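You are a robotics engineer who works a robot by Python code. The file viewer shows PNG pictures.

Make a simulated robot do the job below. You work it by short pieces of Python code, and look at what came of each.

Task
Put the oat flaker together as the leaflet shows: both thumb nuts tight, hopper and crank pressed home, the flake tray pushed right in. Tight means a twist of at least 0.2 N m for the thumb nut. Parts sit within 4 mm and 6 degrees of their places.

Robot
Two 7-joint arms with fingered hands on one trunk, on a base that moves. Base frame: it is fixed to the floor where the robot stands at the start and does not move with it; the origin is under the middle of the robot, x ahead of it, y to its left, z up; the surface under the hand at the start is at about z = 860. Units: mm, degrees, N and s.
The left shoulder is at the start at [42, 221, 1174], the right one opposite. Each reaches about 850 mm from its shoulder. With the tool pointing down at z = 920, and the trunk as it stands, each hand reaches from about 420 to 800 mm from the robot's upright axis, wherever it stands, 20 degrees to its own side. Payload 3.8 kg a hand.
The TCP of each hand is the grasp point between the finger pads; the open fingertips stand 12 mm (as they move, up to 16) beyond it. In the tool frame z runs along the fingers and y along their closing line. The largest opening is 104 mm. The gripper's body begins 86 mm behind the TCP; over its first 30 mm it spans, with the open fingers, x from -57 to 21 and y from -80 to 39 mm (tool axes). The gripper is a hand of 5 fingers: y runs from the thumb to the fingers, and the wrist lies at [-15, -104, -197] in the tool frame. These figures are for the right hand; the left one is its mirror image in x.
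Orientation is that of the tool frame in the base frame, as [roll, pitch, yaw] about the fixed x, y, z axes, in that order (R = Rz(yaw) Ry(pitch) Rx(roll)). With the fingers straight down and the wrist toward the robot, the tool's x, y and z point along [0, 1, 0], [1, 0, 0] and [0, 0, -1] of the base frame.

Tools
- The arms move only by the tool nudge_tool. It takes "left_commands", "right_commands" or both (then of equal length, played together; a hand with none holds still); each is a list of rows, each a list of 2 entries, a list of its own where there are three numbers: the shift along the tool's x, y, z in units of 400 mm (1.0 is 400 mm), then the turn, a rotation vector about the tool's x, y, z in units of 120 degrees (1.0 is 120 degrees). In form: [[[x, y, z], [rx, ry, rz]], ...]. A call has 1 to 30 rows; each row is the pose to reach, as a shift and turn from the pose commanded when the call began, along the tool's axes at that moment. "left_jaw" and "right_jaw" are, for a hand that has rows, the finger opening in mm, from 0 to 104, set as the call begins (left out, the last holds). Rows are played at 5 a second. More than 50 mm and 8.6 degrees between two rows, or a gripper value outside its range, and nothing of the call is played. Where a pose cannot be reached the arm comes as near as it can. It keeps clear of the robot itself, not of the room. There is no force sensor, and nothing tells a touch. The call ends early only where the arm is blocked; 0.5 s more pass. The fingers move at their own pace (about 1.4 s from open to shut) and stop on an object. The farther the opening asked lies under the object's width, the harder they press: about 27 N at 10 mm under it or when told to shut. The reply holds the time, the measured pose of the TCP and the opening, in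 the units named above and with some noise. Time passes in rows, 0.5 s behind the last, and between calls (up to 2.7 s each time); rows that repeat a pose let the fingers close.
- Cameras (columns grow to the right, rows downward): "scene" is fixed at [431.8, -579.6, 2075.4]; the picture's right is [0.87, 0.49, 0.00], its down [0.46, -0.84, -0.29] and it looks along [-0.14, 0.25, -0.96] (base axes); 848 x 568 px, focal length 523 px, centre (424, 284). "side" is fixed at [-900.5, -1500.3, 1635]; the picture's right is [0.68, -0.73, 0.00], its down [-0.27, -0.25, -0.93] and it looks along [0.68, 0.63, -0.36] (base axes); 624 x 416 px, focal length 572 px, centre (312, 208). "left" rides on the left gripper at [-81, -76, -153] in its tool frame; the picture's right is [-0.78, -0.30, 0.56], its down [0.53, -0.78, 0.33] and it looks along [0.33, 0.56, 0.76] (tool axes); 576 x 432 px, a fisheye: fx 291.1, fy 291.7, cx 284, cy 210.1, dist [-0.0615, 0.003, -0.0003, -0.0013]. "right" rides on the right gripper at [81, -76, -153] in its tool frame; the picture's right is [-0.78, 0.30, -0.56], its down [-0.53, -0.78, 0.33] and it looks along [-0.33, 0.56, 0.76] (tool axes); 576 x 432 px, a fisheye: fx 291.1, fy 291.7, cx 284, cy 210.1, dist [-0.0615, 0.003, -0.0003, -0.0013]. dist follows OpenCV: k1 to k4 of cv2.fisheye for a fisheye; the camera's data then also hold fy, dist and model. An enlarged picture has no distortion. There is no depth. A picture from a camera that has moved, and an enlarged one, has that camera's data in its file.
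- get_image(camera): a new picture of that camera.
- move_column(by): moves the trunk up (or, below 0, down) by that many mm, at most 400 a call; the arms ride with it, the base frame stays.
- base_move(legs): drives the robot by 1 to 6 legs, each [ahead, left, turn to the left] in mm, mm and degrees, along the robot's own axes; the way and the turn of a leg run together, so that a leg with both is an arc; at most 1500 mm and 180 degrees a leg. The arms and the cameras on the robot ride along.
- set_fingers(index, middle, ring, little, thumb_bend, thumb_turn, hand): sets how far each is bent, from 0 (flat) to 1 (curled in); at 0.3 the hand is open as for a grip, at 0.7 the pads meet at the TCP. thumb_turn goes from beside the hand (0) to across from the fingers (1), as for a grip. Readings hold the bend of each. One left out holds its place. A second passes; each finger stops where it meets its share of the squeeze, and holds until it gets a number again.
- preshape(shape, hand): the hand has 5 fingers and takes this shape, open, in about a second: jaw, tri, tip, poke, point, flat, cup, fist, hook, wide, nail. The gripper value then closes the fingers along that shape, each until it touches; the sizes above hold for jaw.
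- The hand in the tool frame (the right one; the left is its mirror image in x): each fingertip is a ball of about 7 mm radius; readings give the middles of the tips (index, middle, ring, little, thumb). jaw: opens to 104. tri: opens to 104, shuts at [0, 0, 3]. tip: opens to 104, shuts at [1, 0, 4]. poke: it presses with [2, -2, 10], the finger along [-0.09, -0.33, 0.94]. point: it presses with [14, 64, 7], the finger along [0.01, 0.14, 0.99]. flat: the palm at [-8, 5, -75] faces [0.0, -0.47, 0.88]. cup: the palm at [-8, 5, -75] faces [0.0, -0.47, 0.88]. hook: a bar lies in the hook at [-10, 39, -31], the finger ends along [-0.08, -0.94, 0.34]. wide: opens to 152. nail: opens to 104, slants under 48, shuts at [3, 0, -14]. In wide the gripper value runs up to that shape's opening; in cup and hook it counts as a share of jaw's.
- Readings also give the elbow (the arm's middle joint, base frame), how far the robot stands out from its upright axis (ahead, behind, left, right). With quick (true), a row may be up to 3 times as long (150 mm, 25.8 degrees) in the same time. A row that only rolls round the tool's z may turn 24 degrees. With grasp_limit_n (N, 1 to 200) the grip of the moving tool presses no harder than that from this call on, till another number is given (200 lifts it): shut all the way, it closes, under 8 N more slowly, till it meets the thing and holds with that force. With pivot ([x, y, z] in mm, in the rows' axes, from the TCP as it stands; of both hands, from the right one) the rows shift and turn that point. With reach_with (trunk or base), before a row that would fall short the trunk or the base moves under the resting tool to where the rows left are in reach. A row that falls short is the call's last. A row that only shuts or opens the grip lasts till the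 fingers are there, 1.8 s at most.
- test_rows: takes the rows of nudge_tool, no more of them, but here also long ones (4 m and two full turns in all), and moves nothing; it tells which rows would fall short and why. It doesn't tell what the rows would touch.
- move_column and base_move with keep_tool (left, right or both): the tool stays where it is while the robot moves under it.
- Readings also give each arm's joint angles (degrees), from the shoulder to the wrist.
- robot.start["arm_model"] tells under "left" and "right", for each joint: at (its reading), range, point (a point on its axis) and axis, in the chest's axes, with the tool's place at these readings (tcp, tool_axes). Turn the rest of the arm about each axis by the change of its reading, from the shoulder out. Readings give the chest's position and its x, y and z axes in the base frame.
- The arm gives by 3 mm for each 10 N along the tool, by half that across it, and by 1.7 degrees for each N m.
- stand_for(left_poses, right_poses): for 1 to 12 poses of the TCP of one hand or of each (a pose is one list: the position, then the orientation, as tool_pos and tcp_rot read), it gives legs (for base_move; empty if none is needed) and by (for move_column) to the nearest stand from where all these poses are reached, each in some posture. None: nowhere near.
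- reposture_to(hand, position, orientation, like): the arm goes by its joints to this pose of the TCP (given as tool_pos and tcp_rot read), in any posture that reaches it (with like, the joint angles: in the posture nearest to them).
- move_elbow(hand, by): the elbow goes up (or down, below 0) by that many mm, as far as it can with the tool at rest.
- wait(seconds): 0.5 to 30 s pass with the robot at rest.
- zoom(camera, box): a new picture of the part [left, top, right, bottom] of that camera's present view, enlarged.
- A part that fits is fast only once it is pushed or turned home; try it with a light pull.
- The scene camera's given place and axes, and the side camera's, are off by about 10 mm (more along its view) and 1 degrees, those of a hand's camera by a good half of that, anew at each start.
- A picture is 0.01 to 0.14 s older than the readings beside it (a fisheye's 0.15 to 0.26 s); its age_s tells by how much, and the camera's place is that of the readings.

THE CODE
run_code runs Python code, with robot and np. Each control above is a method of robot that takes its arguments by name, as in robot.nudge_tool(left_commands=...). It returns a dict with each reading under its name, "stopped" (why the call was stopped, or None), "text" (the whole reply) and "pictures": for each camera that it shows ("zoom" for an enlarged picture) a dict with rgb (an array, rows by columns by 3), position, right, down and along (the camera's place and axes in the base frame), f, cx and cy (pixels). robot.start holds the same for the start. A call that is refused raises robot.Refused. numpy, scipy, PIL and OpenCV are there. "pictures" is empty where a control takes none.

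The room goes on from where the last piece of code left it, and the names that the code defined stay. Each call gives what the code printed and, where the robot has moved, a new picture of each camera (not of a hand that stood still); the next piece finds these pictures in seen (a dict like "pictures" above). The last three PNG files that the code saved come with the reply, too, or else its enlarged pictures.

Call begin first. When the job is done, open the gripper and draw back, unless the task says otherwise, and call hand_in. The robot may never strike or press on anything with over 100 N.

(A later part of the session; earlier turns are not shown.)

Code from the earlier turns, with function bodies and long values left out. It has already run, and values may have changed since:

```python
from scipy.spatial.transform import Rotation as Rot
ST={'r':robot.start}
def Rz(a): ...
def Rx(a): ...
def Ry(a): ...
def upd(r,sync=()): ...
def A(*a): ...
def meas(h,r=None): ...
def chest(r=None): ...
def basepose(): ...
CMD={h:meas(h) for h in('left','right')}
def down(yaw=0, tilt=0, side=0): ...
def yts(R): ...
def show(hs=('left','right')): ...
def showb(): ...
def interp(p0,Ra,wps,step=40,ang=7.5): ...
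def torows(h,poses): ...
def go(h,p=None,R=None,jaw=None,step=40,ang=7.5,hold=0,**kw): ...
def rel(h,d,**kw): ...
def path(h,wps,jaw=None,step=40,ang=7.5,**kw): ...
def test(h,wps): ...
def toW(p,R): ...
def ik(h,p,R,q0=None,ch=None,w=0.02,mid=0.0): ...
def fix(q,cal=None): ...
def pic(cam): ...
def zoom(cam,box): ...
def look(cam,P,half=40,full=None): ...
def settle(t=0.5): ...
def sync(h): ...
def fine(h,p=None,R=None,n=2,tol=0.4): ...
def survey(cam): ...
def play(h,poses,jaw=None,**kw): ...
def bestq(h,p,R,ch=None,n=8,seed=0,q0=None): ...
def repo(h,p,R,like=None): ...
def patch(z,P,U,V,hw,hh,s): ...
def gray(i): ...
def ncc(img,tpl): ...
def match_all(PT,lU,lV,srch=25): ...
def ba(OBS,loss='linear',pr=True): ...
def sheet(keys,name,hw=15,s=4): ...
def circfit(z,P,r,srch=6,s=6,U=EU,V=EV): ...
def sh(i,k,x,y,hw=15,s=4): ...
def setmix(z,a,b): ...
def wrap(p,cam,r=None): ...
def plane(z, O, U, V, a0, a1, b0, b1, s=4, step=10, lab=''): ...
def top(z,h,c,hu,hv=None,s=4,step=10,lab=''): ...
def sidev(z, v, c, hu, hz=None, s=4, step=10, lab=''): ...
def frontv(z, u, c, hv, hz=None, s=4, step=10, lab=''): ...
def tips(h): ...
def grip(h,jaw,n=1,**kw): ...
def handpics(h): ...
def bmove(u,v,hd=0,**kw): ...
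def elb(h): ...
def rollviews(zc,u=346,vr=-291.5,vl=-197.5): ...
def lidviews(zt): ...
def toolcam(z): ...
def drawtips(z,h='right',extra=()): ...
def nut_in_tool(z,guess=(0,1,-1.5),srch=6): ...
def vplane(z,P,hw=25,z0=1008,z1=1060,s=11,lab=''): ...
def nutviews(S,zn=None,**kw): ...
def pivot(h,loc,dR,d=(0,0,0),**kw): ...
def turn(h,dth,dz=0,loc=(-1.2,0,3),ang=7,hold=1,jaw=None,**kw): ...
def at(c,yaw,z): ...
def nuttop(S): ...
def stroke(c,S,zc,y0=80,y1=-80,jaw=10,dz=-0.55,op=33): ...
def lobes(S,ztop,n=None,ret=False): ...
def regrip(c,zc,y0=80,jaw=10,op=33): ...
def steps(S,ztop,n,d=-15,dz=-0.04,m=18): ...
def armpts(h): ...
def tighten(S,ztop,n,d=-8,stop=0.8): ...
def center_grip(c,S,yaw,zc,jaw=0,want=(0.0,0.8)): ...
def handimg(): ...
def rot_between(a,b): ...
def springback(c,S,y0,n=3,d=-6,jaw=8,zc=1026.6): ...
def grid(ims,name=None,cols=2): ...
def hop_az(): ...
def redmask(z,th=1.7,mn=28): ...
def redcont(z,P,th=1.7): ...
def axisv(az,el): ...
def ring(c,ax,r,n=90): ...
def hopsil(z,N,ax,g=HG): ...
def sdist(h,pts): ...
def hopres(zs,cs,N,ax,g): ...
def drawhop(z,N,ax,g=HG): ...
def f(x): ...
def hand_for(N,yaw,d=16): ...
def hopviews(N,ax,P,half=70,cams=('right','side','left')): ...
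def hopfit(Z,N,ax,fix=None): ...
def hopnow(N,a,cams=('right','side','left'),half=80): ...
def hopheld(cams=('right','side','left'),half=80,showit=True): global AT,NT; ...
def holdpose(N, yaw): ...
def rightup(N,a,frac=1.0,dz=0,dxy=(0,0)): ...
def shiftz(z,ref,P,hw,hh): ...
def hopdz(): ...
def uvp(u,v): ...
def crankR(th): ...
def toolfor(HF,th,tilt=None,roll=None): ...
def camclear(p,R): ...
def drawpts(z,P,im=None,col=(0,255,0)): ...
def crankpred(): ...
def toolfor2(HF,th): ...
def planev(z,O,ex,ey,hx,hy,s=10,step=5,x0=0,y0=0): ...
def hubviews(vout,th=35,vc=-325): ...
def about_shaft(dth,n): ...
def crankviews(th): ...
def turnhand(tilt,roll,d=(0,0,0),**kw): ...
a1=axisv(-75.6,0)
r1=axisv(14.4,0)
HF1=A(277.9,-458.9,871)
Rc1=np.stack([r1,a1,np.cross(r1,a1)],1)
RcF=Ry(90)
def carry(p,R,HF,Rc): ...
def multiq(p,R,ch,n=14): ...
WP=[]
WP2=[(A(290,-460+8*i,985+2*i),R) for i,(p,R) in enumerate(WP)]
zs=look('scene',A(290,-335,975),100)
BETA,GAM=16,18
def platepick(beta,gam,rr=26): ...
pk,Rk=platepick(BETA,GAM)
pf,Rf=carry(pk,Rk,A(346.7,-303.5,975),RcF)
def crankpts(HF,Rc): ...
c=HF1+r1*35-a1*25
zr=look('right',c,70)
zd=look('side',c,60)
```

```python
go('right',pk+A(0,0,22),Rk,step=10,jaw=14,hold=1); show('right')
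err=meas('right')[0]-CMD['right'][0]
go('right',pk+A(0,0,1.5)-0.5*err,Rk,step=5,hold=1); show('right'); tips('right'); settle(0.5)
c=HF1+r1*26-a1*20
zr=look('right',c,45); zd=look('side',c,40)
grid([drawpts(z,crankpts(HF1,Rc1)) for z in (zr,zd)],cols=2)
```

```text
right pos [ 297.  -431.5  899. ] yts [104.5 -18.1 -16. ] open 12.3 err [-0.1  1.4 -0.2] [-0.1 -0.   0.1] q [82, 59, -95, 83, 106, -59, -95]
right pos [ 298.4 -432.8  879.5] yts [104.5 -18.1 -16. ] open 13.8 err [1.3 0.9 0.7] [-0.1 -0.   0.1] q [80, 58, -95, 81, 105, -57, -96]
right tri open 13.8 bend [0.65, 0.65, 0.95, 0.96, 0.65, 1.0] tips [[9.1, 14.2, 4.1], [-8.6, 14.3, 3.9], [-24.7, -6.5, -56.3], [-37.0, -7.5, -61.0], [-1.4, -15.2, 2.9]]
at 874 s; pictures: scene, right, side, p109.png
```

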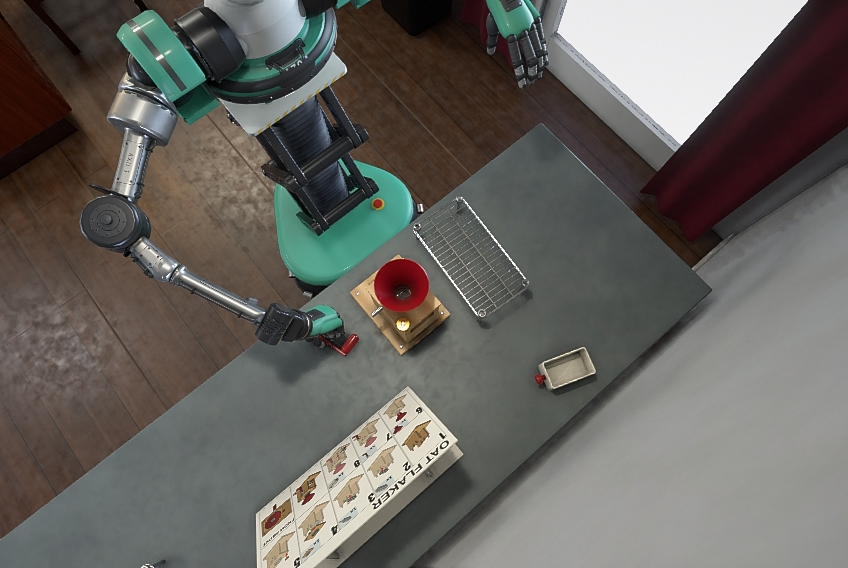

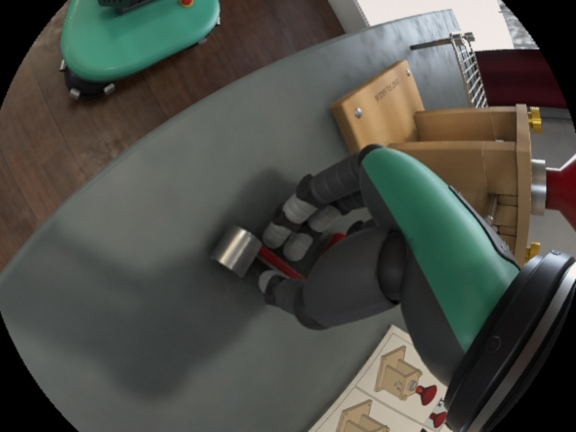

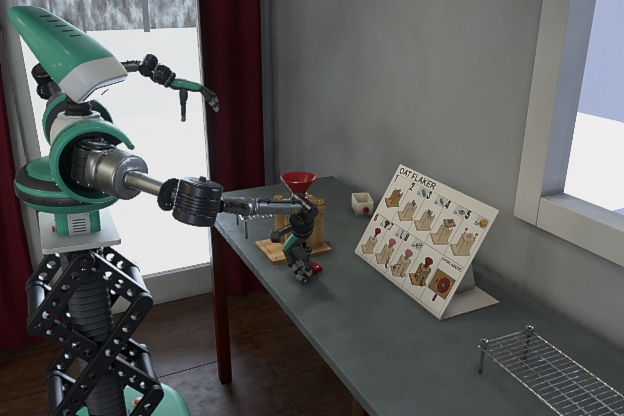

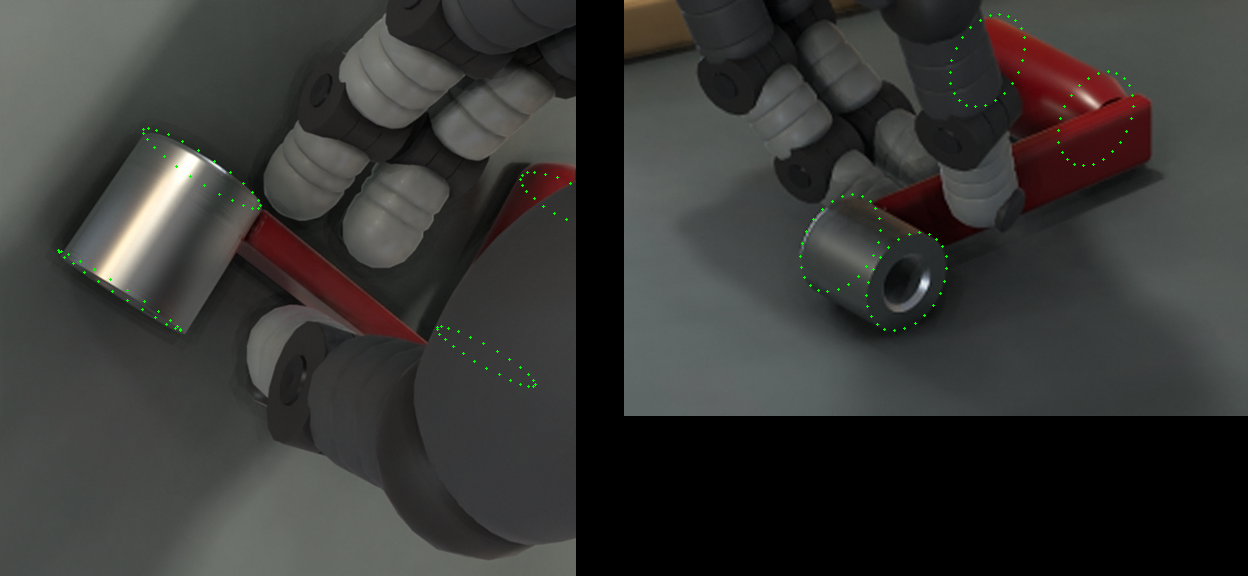

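```python
rel('right',(-0.5,0,-2.8),jaw=9,step=2,hold=1); show('right')
grip('right',0,n=4); show('right'); tips('right'); settle(0.5)
zr=look('right',c,45); zd=look('side',c,50)
grid([drawpts(z,crankpts(HF1,Rc1)) for z in (zr,zd)],cols=2)
```

```text
right pos [ 297.3 -431.4  876.9] yts [104.5 -18.1 -16. ] open 11.1 err [0.6 2.3 0.9] [-0.1 -0.   0.1] q [79, 57, -95, 81, 106, -57, -96]
right pos [ 297.7 -431.7  876.7] yts [104.5 -18.  -16. ] open 5.8 err [1.  2.  0.7] [-0.  -0.   0.1] q [79, 57, -95, 81, 106, -57, -97]
right tri open 5.8 bend [0.7, 0.71, 1.0, 1.0, 0.68, 1.0] tips [[7.2, 7.8, 2.8], [-11.4, 6.8, 2.6], [-24.8, -4.2, -65.4], [-37.1, -5.5, -69.7], [0.4, -7.7, 2.6]]
at 877 s; pictures: scene, right, side, p110.png
```

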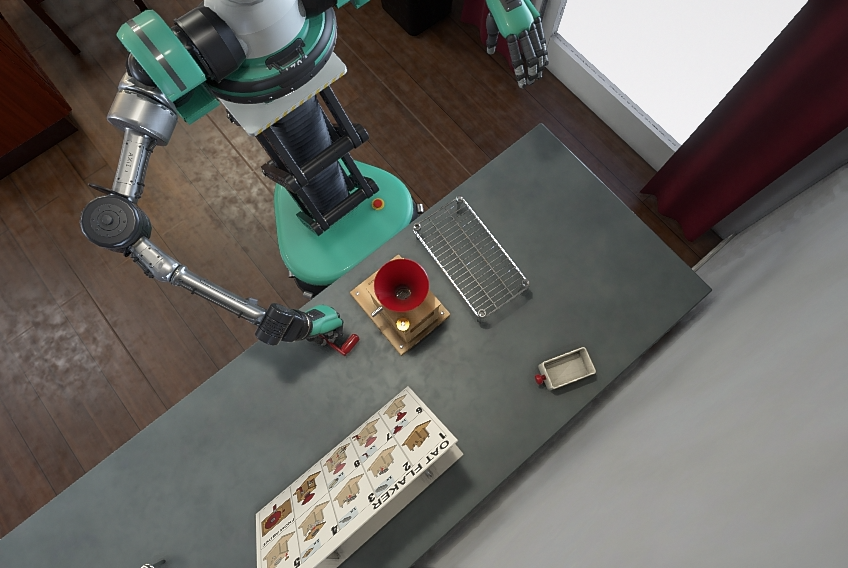

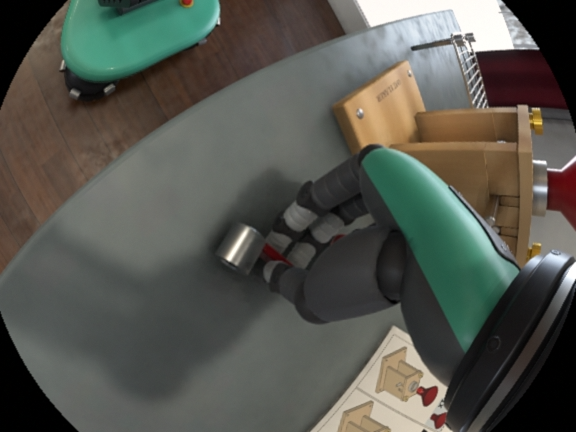

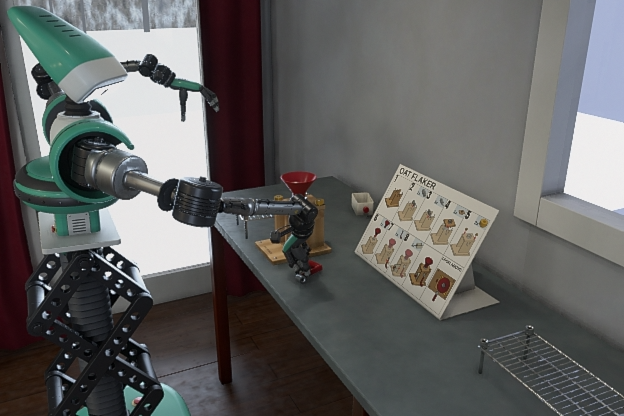

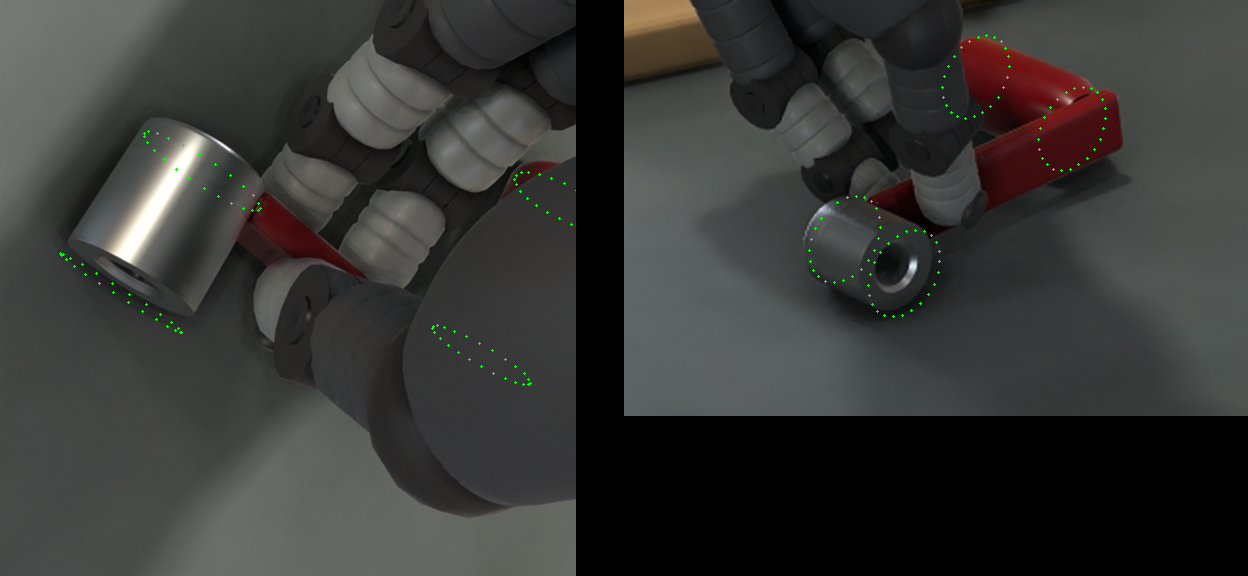

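```python
p0,R0m=meas('right'); HT=R0m.T@(HF1-p0); CT=R0m.T@Rc1
rel('right',(0,0,25),step=5,hold=1); show('right'); tips('right'); settle(1.5); tips('right')
HF,Rc=crankpred()
c=HF+Rc@A(35,-25,0)
ZC=[look('right',HF+Rc@A(15,-15,0),45),look('side',c,55),look('scene',c,65)]
grid([drawpts(z,crankpts(HF,Rc)) for z in ZC],cols=2)
```

```text
right pos [ 297.3 -430.9  901.6] yts [104.4 -18.  -16.1] open 4.8 err [0.6 2.8 0.6] [ 0.  -0.1  0. ] q [81, 59, -94, 83, 105, -60, -95]
right tri open 4.8 bend [0.69, 0.7, 1.0, 1.0, 0.68, 1.0] tips [[7.7, 9.4, 4.1], [-9.5, 7.8, 4.0], [-25.4, -4.3, -65.1], [-37.1, -5.5, -69.7], [-0.7, -5.8, 0.5]]
right tri open 4.8 bend [0.7, 0.7, 1.0, 1.0, 0.68, 1.0] tips [[8.0, 9.3, 2.9], [-9.5, 7.8, 4.0], [-25.4, -4.3, -65.1], [-37.1, -5.5, -69.7], [-1.0, -5.6, 1.1]]
at 880 s; pictures: scene, right, side, p111.png
```

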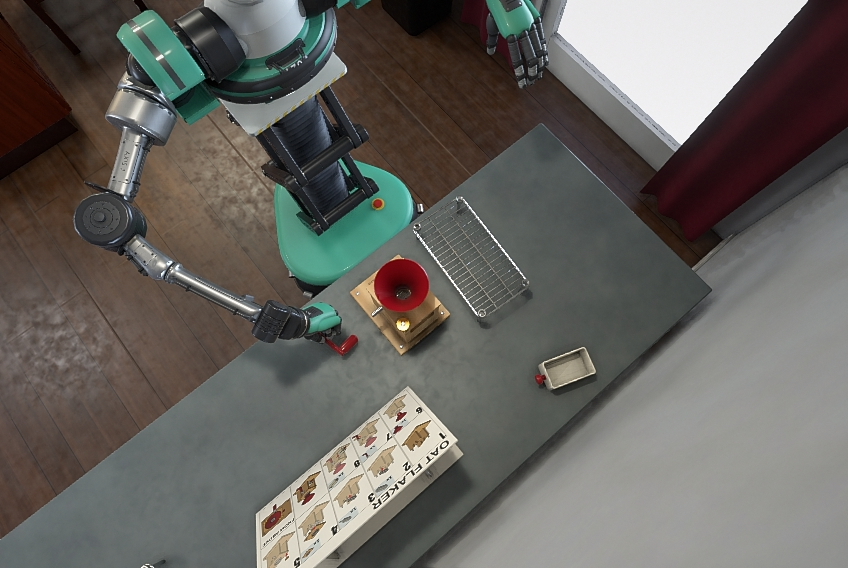

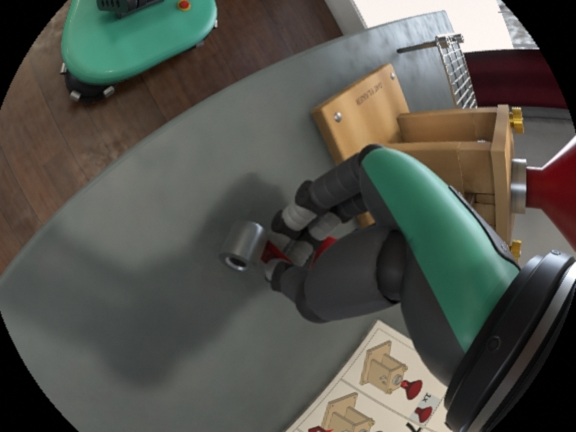

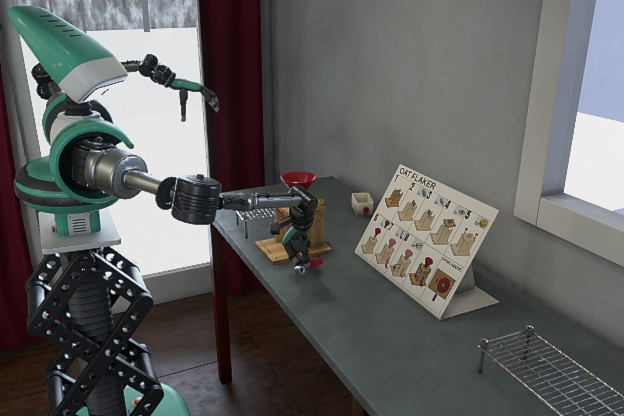

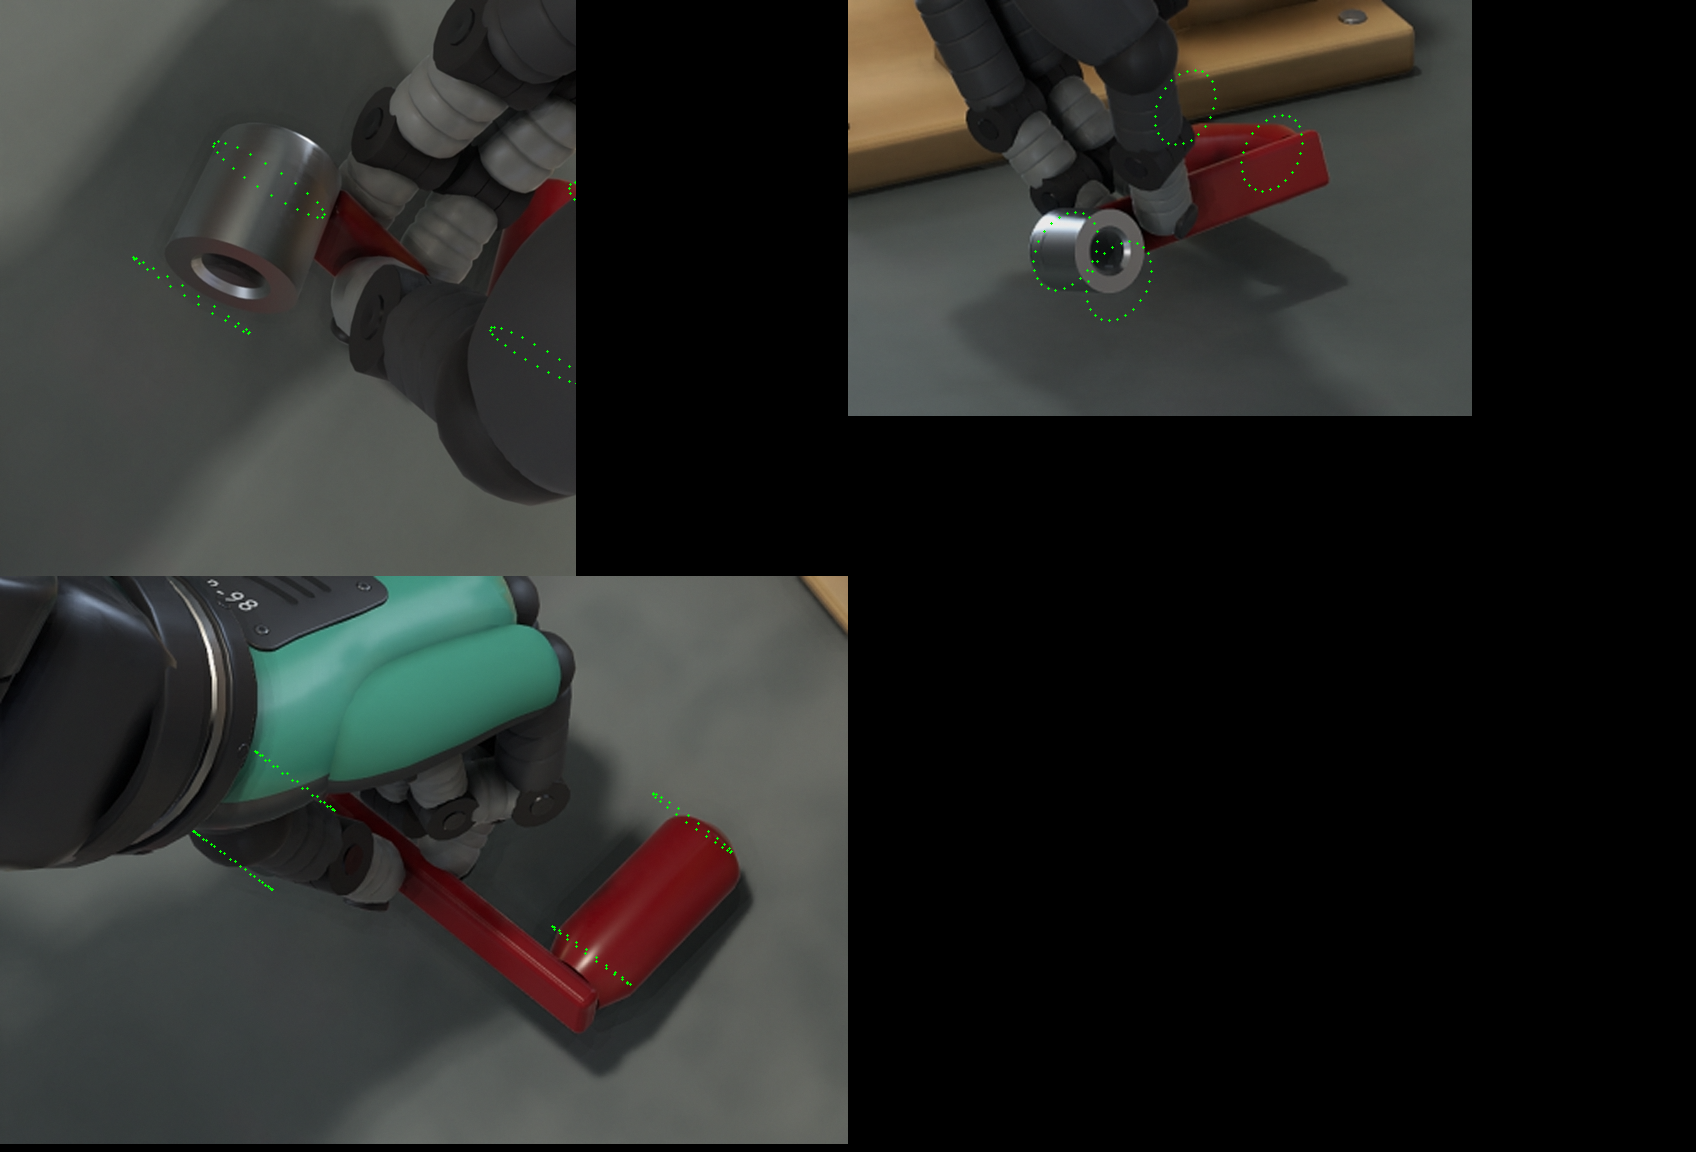

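```python
def rotin(dr):   # crank rotated about its own r axis (through the pinch), in tool frame
    global HT,CT
    g=HT+CT@A(26,-19.3,0); M=Rot.from_rotvec(CT[:,0]*np.radians(dr)).as_matrix(); HT=g+M@(HT-g); CT=M@CT
print('a in tool',CT[:,1].round(2)); rotin(-19); print('a in tool',CT[:,1].round(2))
go('right',CMD['right'][0]+A(0,-10,60),step=12)
path('right',WP2[:5],step=20,ang=5); show('right'); tips('right')
path('right',WP2[5:],step=20,ang=5); show('right'); tips('right')
p2,R2=toolfor2(A(330,-375,985),90); print(p2,yts(R2)); print(test('right',[(p2,R2),toolfor2(A(346.7,-310,975),90)]))
settle(0.8)
HF,Rc=crankpred()
c=HF+Rc@A(35,-25,0)
ZC=[look('right',HF+Rc@A(15,-15,0),45),look('side',c,65),look('scene',c,65)]
grid([drawpts(z,crankpts(HF,Rc)) for z in ZC],cols=2)
```

```text
a in tool [ 0.09 -0.95  0.3 ]
a in tool [-0.   -1.   -0.02]
right pos [ 290.2 -424.5  993.6] yts [-157.3  -46.6   30.3] open 4.4 err [0.2 3.5 0.6] [0.2 0.  0.2] q [97, 56, -105, 108, 65, -86, -127]
right tri open 4.4 bend [0.7, 0.7, 1.0, 1.0, 0.68, 1.0] tips [[9.2, 8.1, 3.3], [-7.7, 8.2, 2.4], [-25.4, -4.3, -65.1], [-37.1, -5.5, -69.7], [-0.2, -6.6, 1.7]]
right pos [ 290.6 -393.7 1001.5] yts [-82.1  -0.2  68.3] open 3.8 err [0.6 2.3 0.5] [ 0.2 -0.3 -0.1] q [103, 51, -136, 123, 6, -93, -155]
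right tri open 3.8 bend [0.71, 0.7, 1.0, 1.0, 0.68, 1.0] tips [[8.5, 6.6, 3.3], [-5.9, 6.8, 3.5], [-25.4, -4.3, -65.1], [-37.1, -5.5, -69.7], [2.2, -8.2, 1.9]]
[ 323.82 -394.43  959.08] [-90.98   0.12  73.96]
every row is in reach
right fingertips at the last pose, as now bent (base frame): [[204.0, -437.0, 958.0], [200.0, -435.0, 943.0], [139.0, -399.0, 944.0], [132.0, -394.0, 933.0], [207.0, -422.0, 951.0]]
at 892 s; pictures: scene, right, side, p112.png
```

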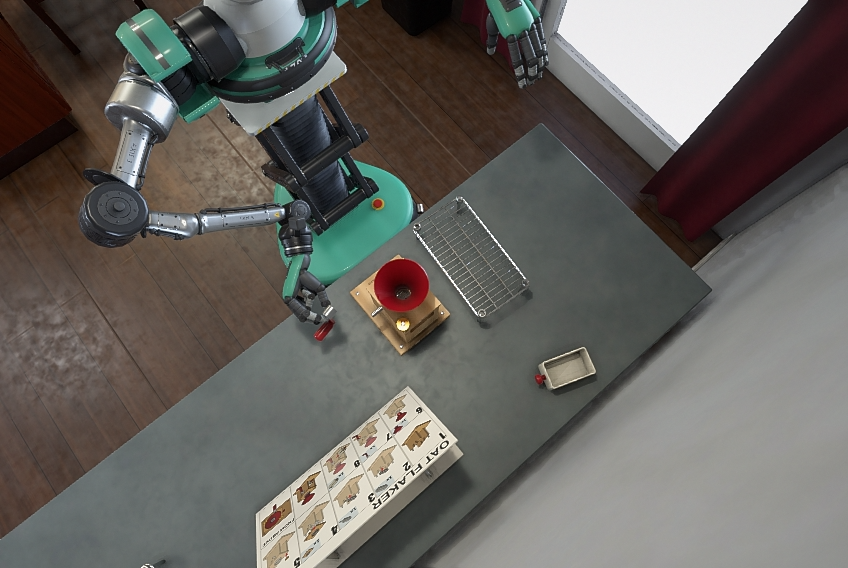

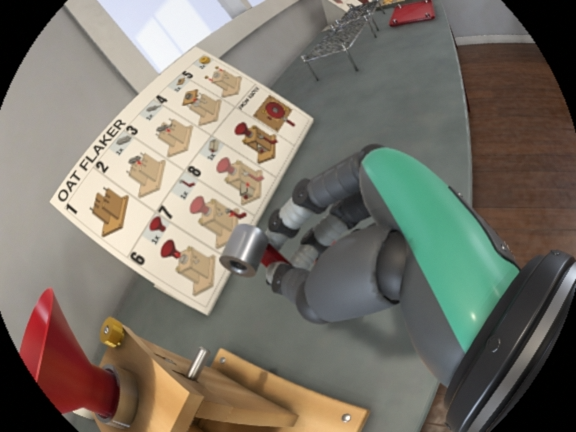

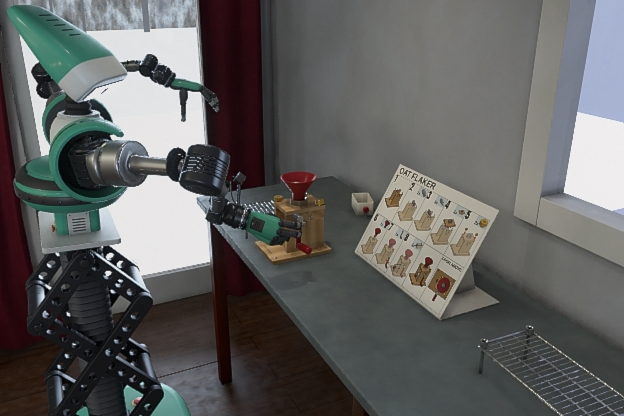

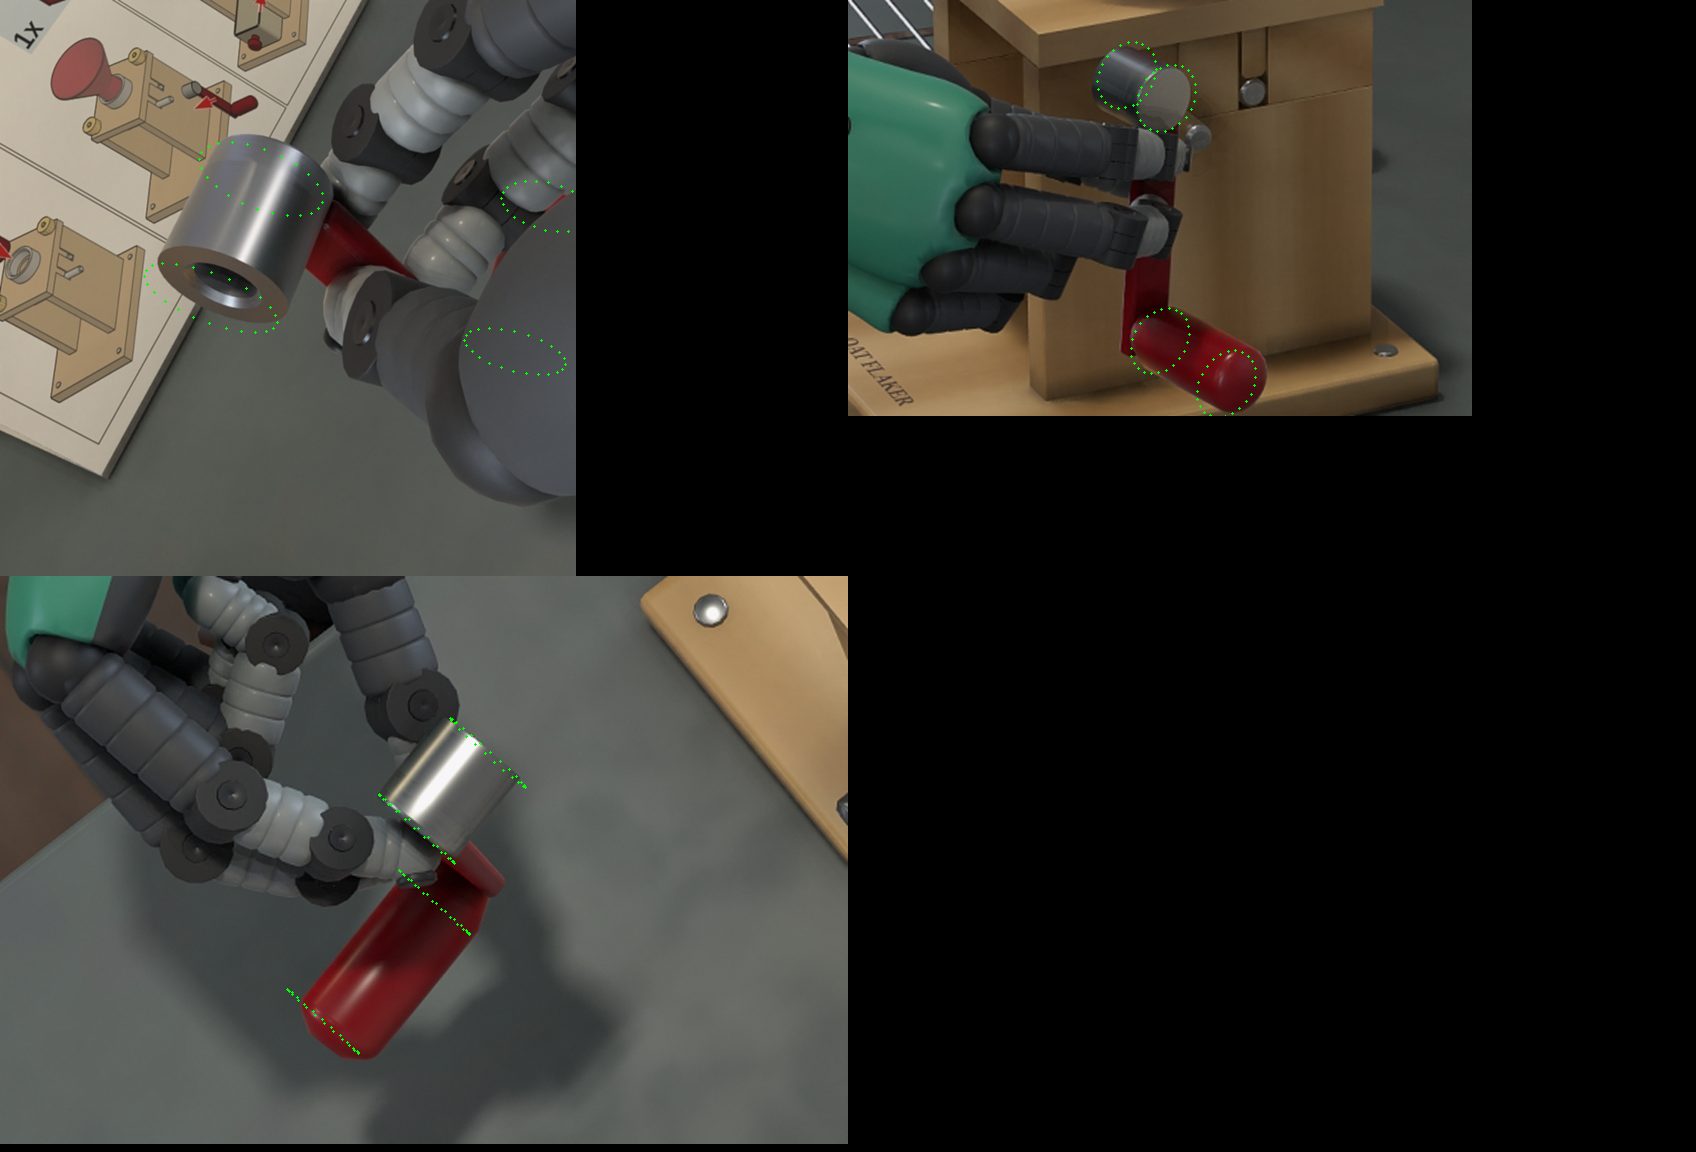

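```python
rotin(-3)
p2,R2=toolfor2(A(335,-365,985),90); p3,R3=toolfor2(A(346.5,-338,975),90)
path('right',[(p2,R2),(p3,R3)],step=12,ang=3); show('right'); tips('right'); settle(0.8)
def crankviews2(vf):
    c=A(346.7,vf-10,975); zs=look('scene',A(346.7,vf-25,945),62); zd=look('side',A(346.7,vf-30,940),62); zr=look('right',c,45)
    ims=[top(zs,975,(340,vf-15),42,40,s=8,step=5),top(zs,896,(346.7,vf-40),42,40,s=8,step=5),zr['rgb'],
         sidev(zd,vf-22.5,(346.7,940),35,55,s=7,step=5),sidev(zd,vf-70,(346.7,900),25,25,s=9,step=5)]
    grid(ims,cols=3); return zs,zd,zr
ZC=crankviews2(-338); print(crankpred())
```

```text
right pos [ 340.  -355.5  948.9] yts [-94.1   0.1  73.7] open 4.6 err [-0.4  1.6 -0.2] [ 0.1  0.3 -0.1] q [88, 29, -128, 98, 15, -102, -145]
right tri open 4.6 bend [0.7, 0.7, 1.0, 1.0, 0.68, 1.0] tips [[9.0, 7.8, 2.7], [-8.4, 7.6, 2.4], [-25.4, -4.3, -65.1], [-37.1, -5.5, -69.7], [-0.8, -6.9, 1.0]]
(array([ 346.49, -336.35,  974.92]), array([[-0.,  0.,  1.],
       [ 0.,  1., -0.],
       [-1.,  0., -0.]]))
at 895 s; pictures: scene, right, side, p113.png
```

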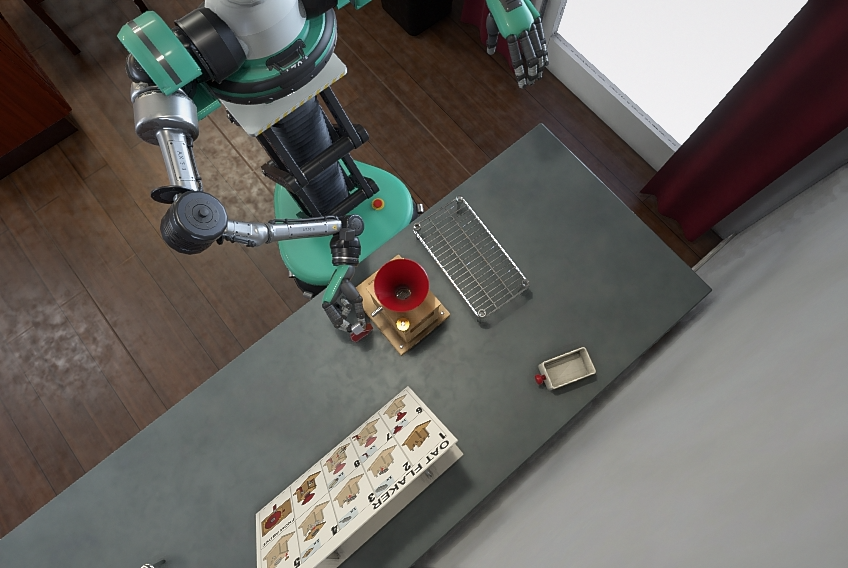

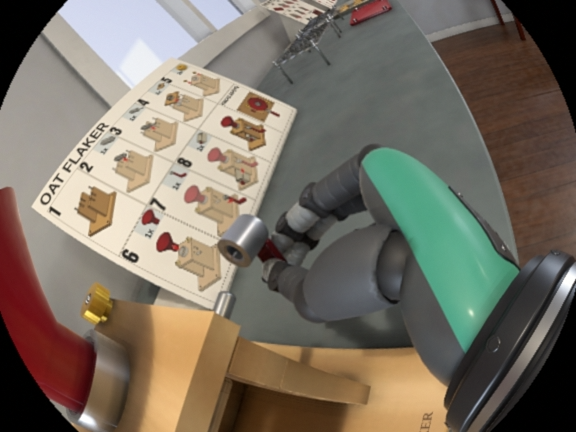

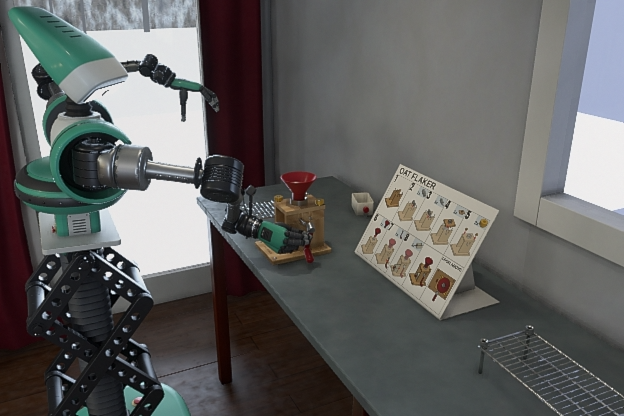

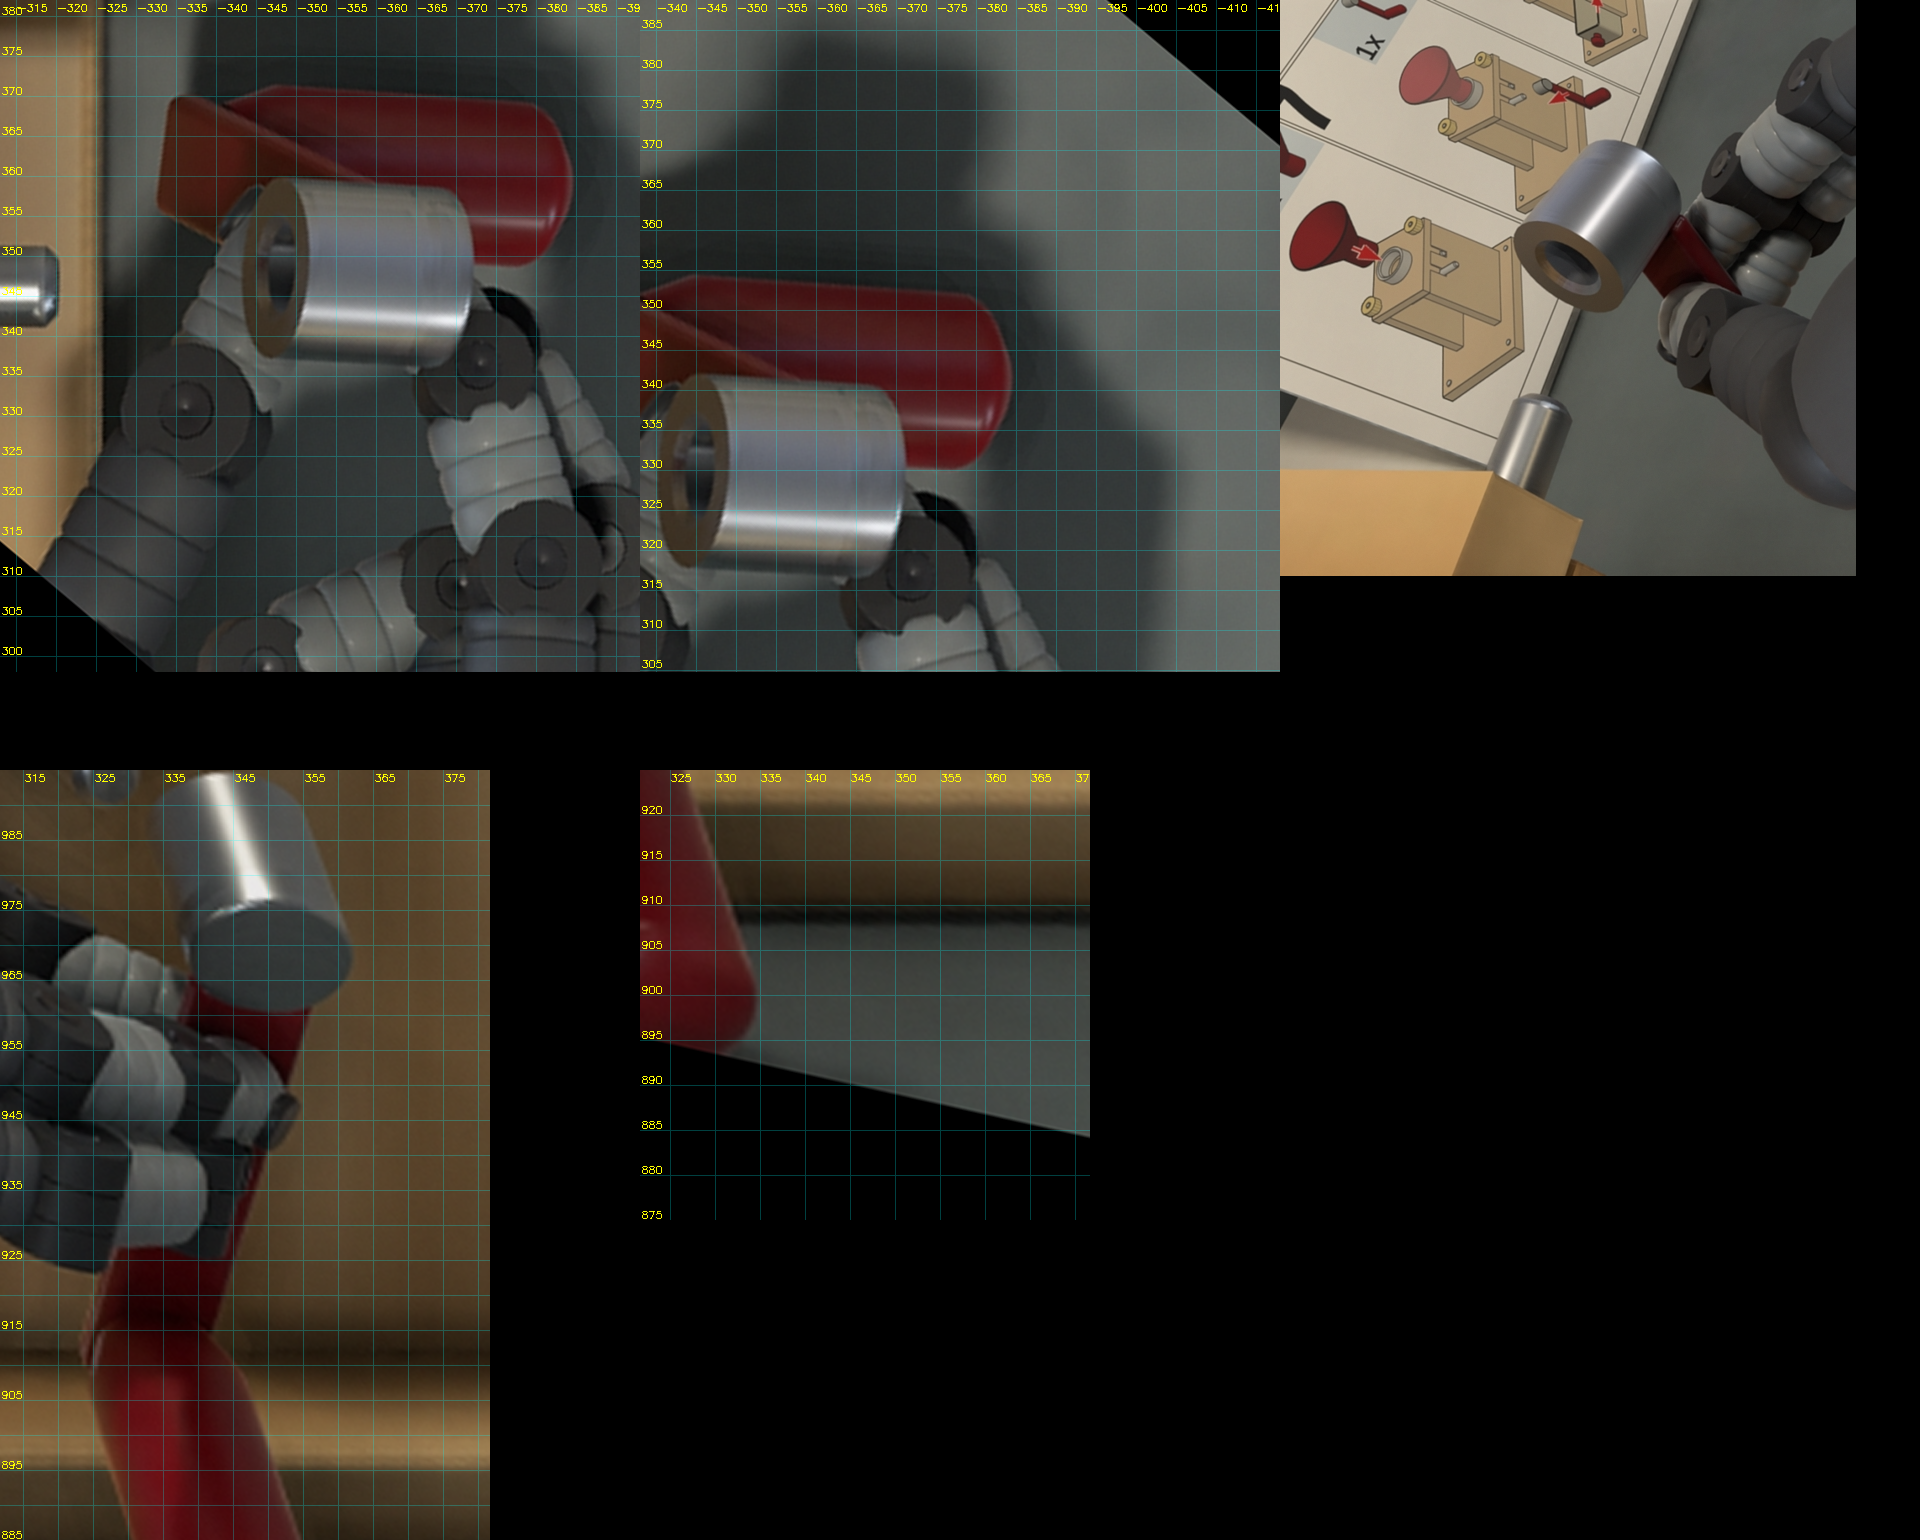

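```python
ims=[]
for i in range(4):
    zr=look('right',A(346,-358,962),35); zd=look('side',A(346,-360,930),75); ims+= [zr['rgb'][::2,::2].copy(),zd['rgb'][:,150:480].copy()]
    tips('right'); settle(0.5)
grid(ims[0::2],cols=4); grid(ims[1::2],cols=4)
```

```text
right tri open 5.7 bend [0.7, 0.71, 1.0, 1.0, 0.68, 1.0] tips [[1.7, 7.3, 2.7], [-8.4, 3.6, 0.2], [-25.4, -4.3, -65.1], [-37.1, -5.5, -69.7], [3.1, -7.9, 1.1]]
right tri open 3.4 bend [0.7, 0.7, 1.0, 1.0, 0.68, 1.0] tips [[13.5, 6.0, 2.8], [-8.9, 7.1, 2.8], [-25.4, -4.3, -65.1], [-37.1, -5.5, -69.7], [3.7, -8.3, 2.5]]
right tri open 4.3 bend [0.7, 0.71, 1.0, 1.0, 0.68, 1.0] tips [[7.7, 8.8, 4.0], [-8.5, 5.1, 2.0], [-25.4, -4.3, -65.1], [-37.1, -5.5, -69.7], [4.6, -7.1, 2.7]]
right tri open 4.3 bend [0.7, 0.71, 1.0, 1.0, 0.68, 1.0] tips [[6.7, 9.1, 2.1], [-8.5, 5.1, 2.0], [-25.4, -4.3, -65.1], [-37.1, -5.5, -69.7], [4.1, -8.3, 2.2]]
at 897 s; pictures: scene, side, p114.png, p115.png
```

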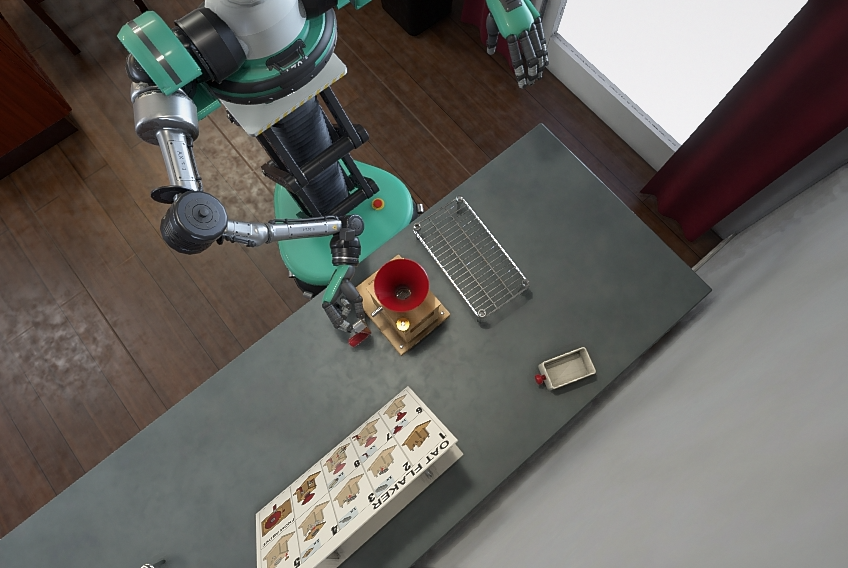

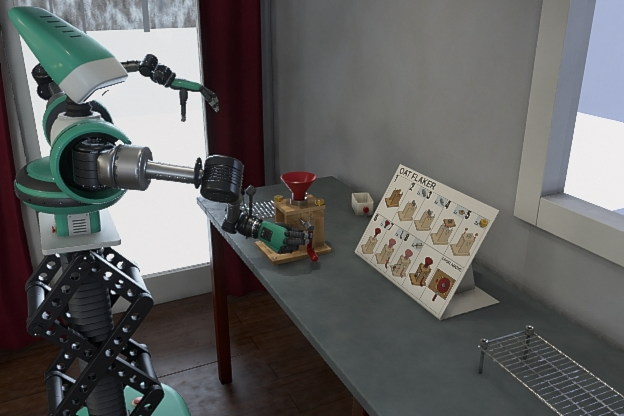

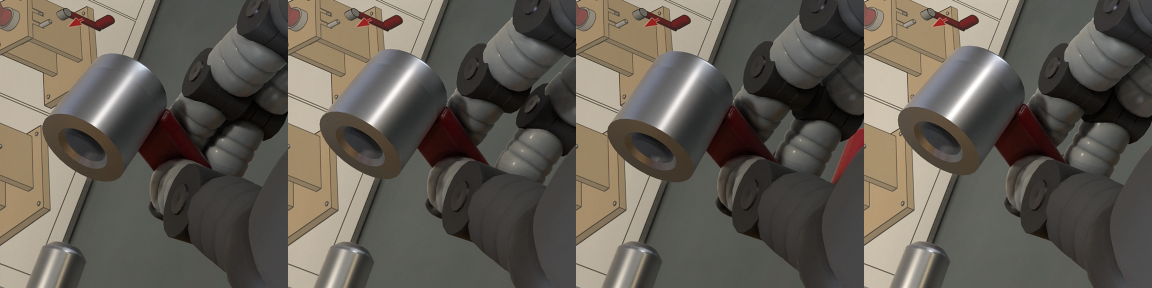

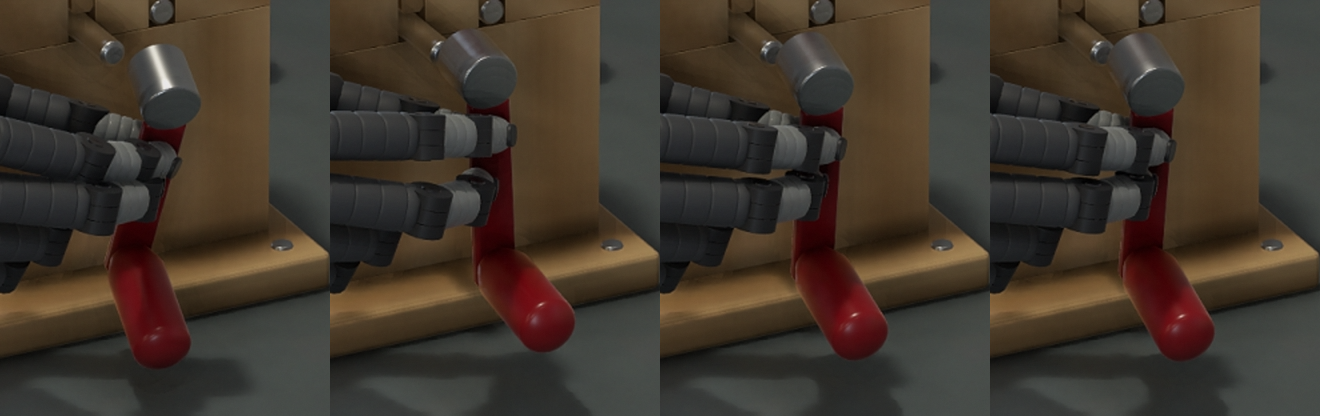

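```python
grip('right',0,n=2,grasp_limit_n=10)
def watch(n=4,dt=0.5):
    ims=[]
    for i in range(n):
        zr=look('right',A(346,-358,962),35); zd=look('side',A(346,-360,930),75); ims+= [zr['rgb'][::2,::2].copy(),zd['rgb'][:,150:480].copy()]
        t=ST['r']['right_fingertips']; print(t[0],t[1],t[4],ST['r']['right_opening'])
        if i<n-1: settle(dt)
    grid(ims[0::2],cols=n); grid(ims[1::2],cols=n)
watch(5)
```

```text
[7.7, 6.4, 3.1] [-8.4, 8.3, 3.2] [-3.2, -9.6, 2.3] 4.8
[7.7, 6.4, 3.1] [-8.6, 8.0, 3.0] [-2.9, -9.0, 1.8] 5.4
[7.9, 7.3, 3.4] [-8.6, 8.0, 3.0] [-1.7, -8.2, 3.1] 4.2
[7.9, 7.3, 3.4] [-8.6, 8.0, 3.0] [-2.0, -9.1, 1.6] 4.9
[7.9, 7.3, 3.4] [-8.6, 8.0, 3.0] [-1.5, -9.4, 1.2] 5.5
at 900 s; pictures: scene, side, p116.png, p117.png
```

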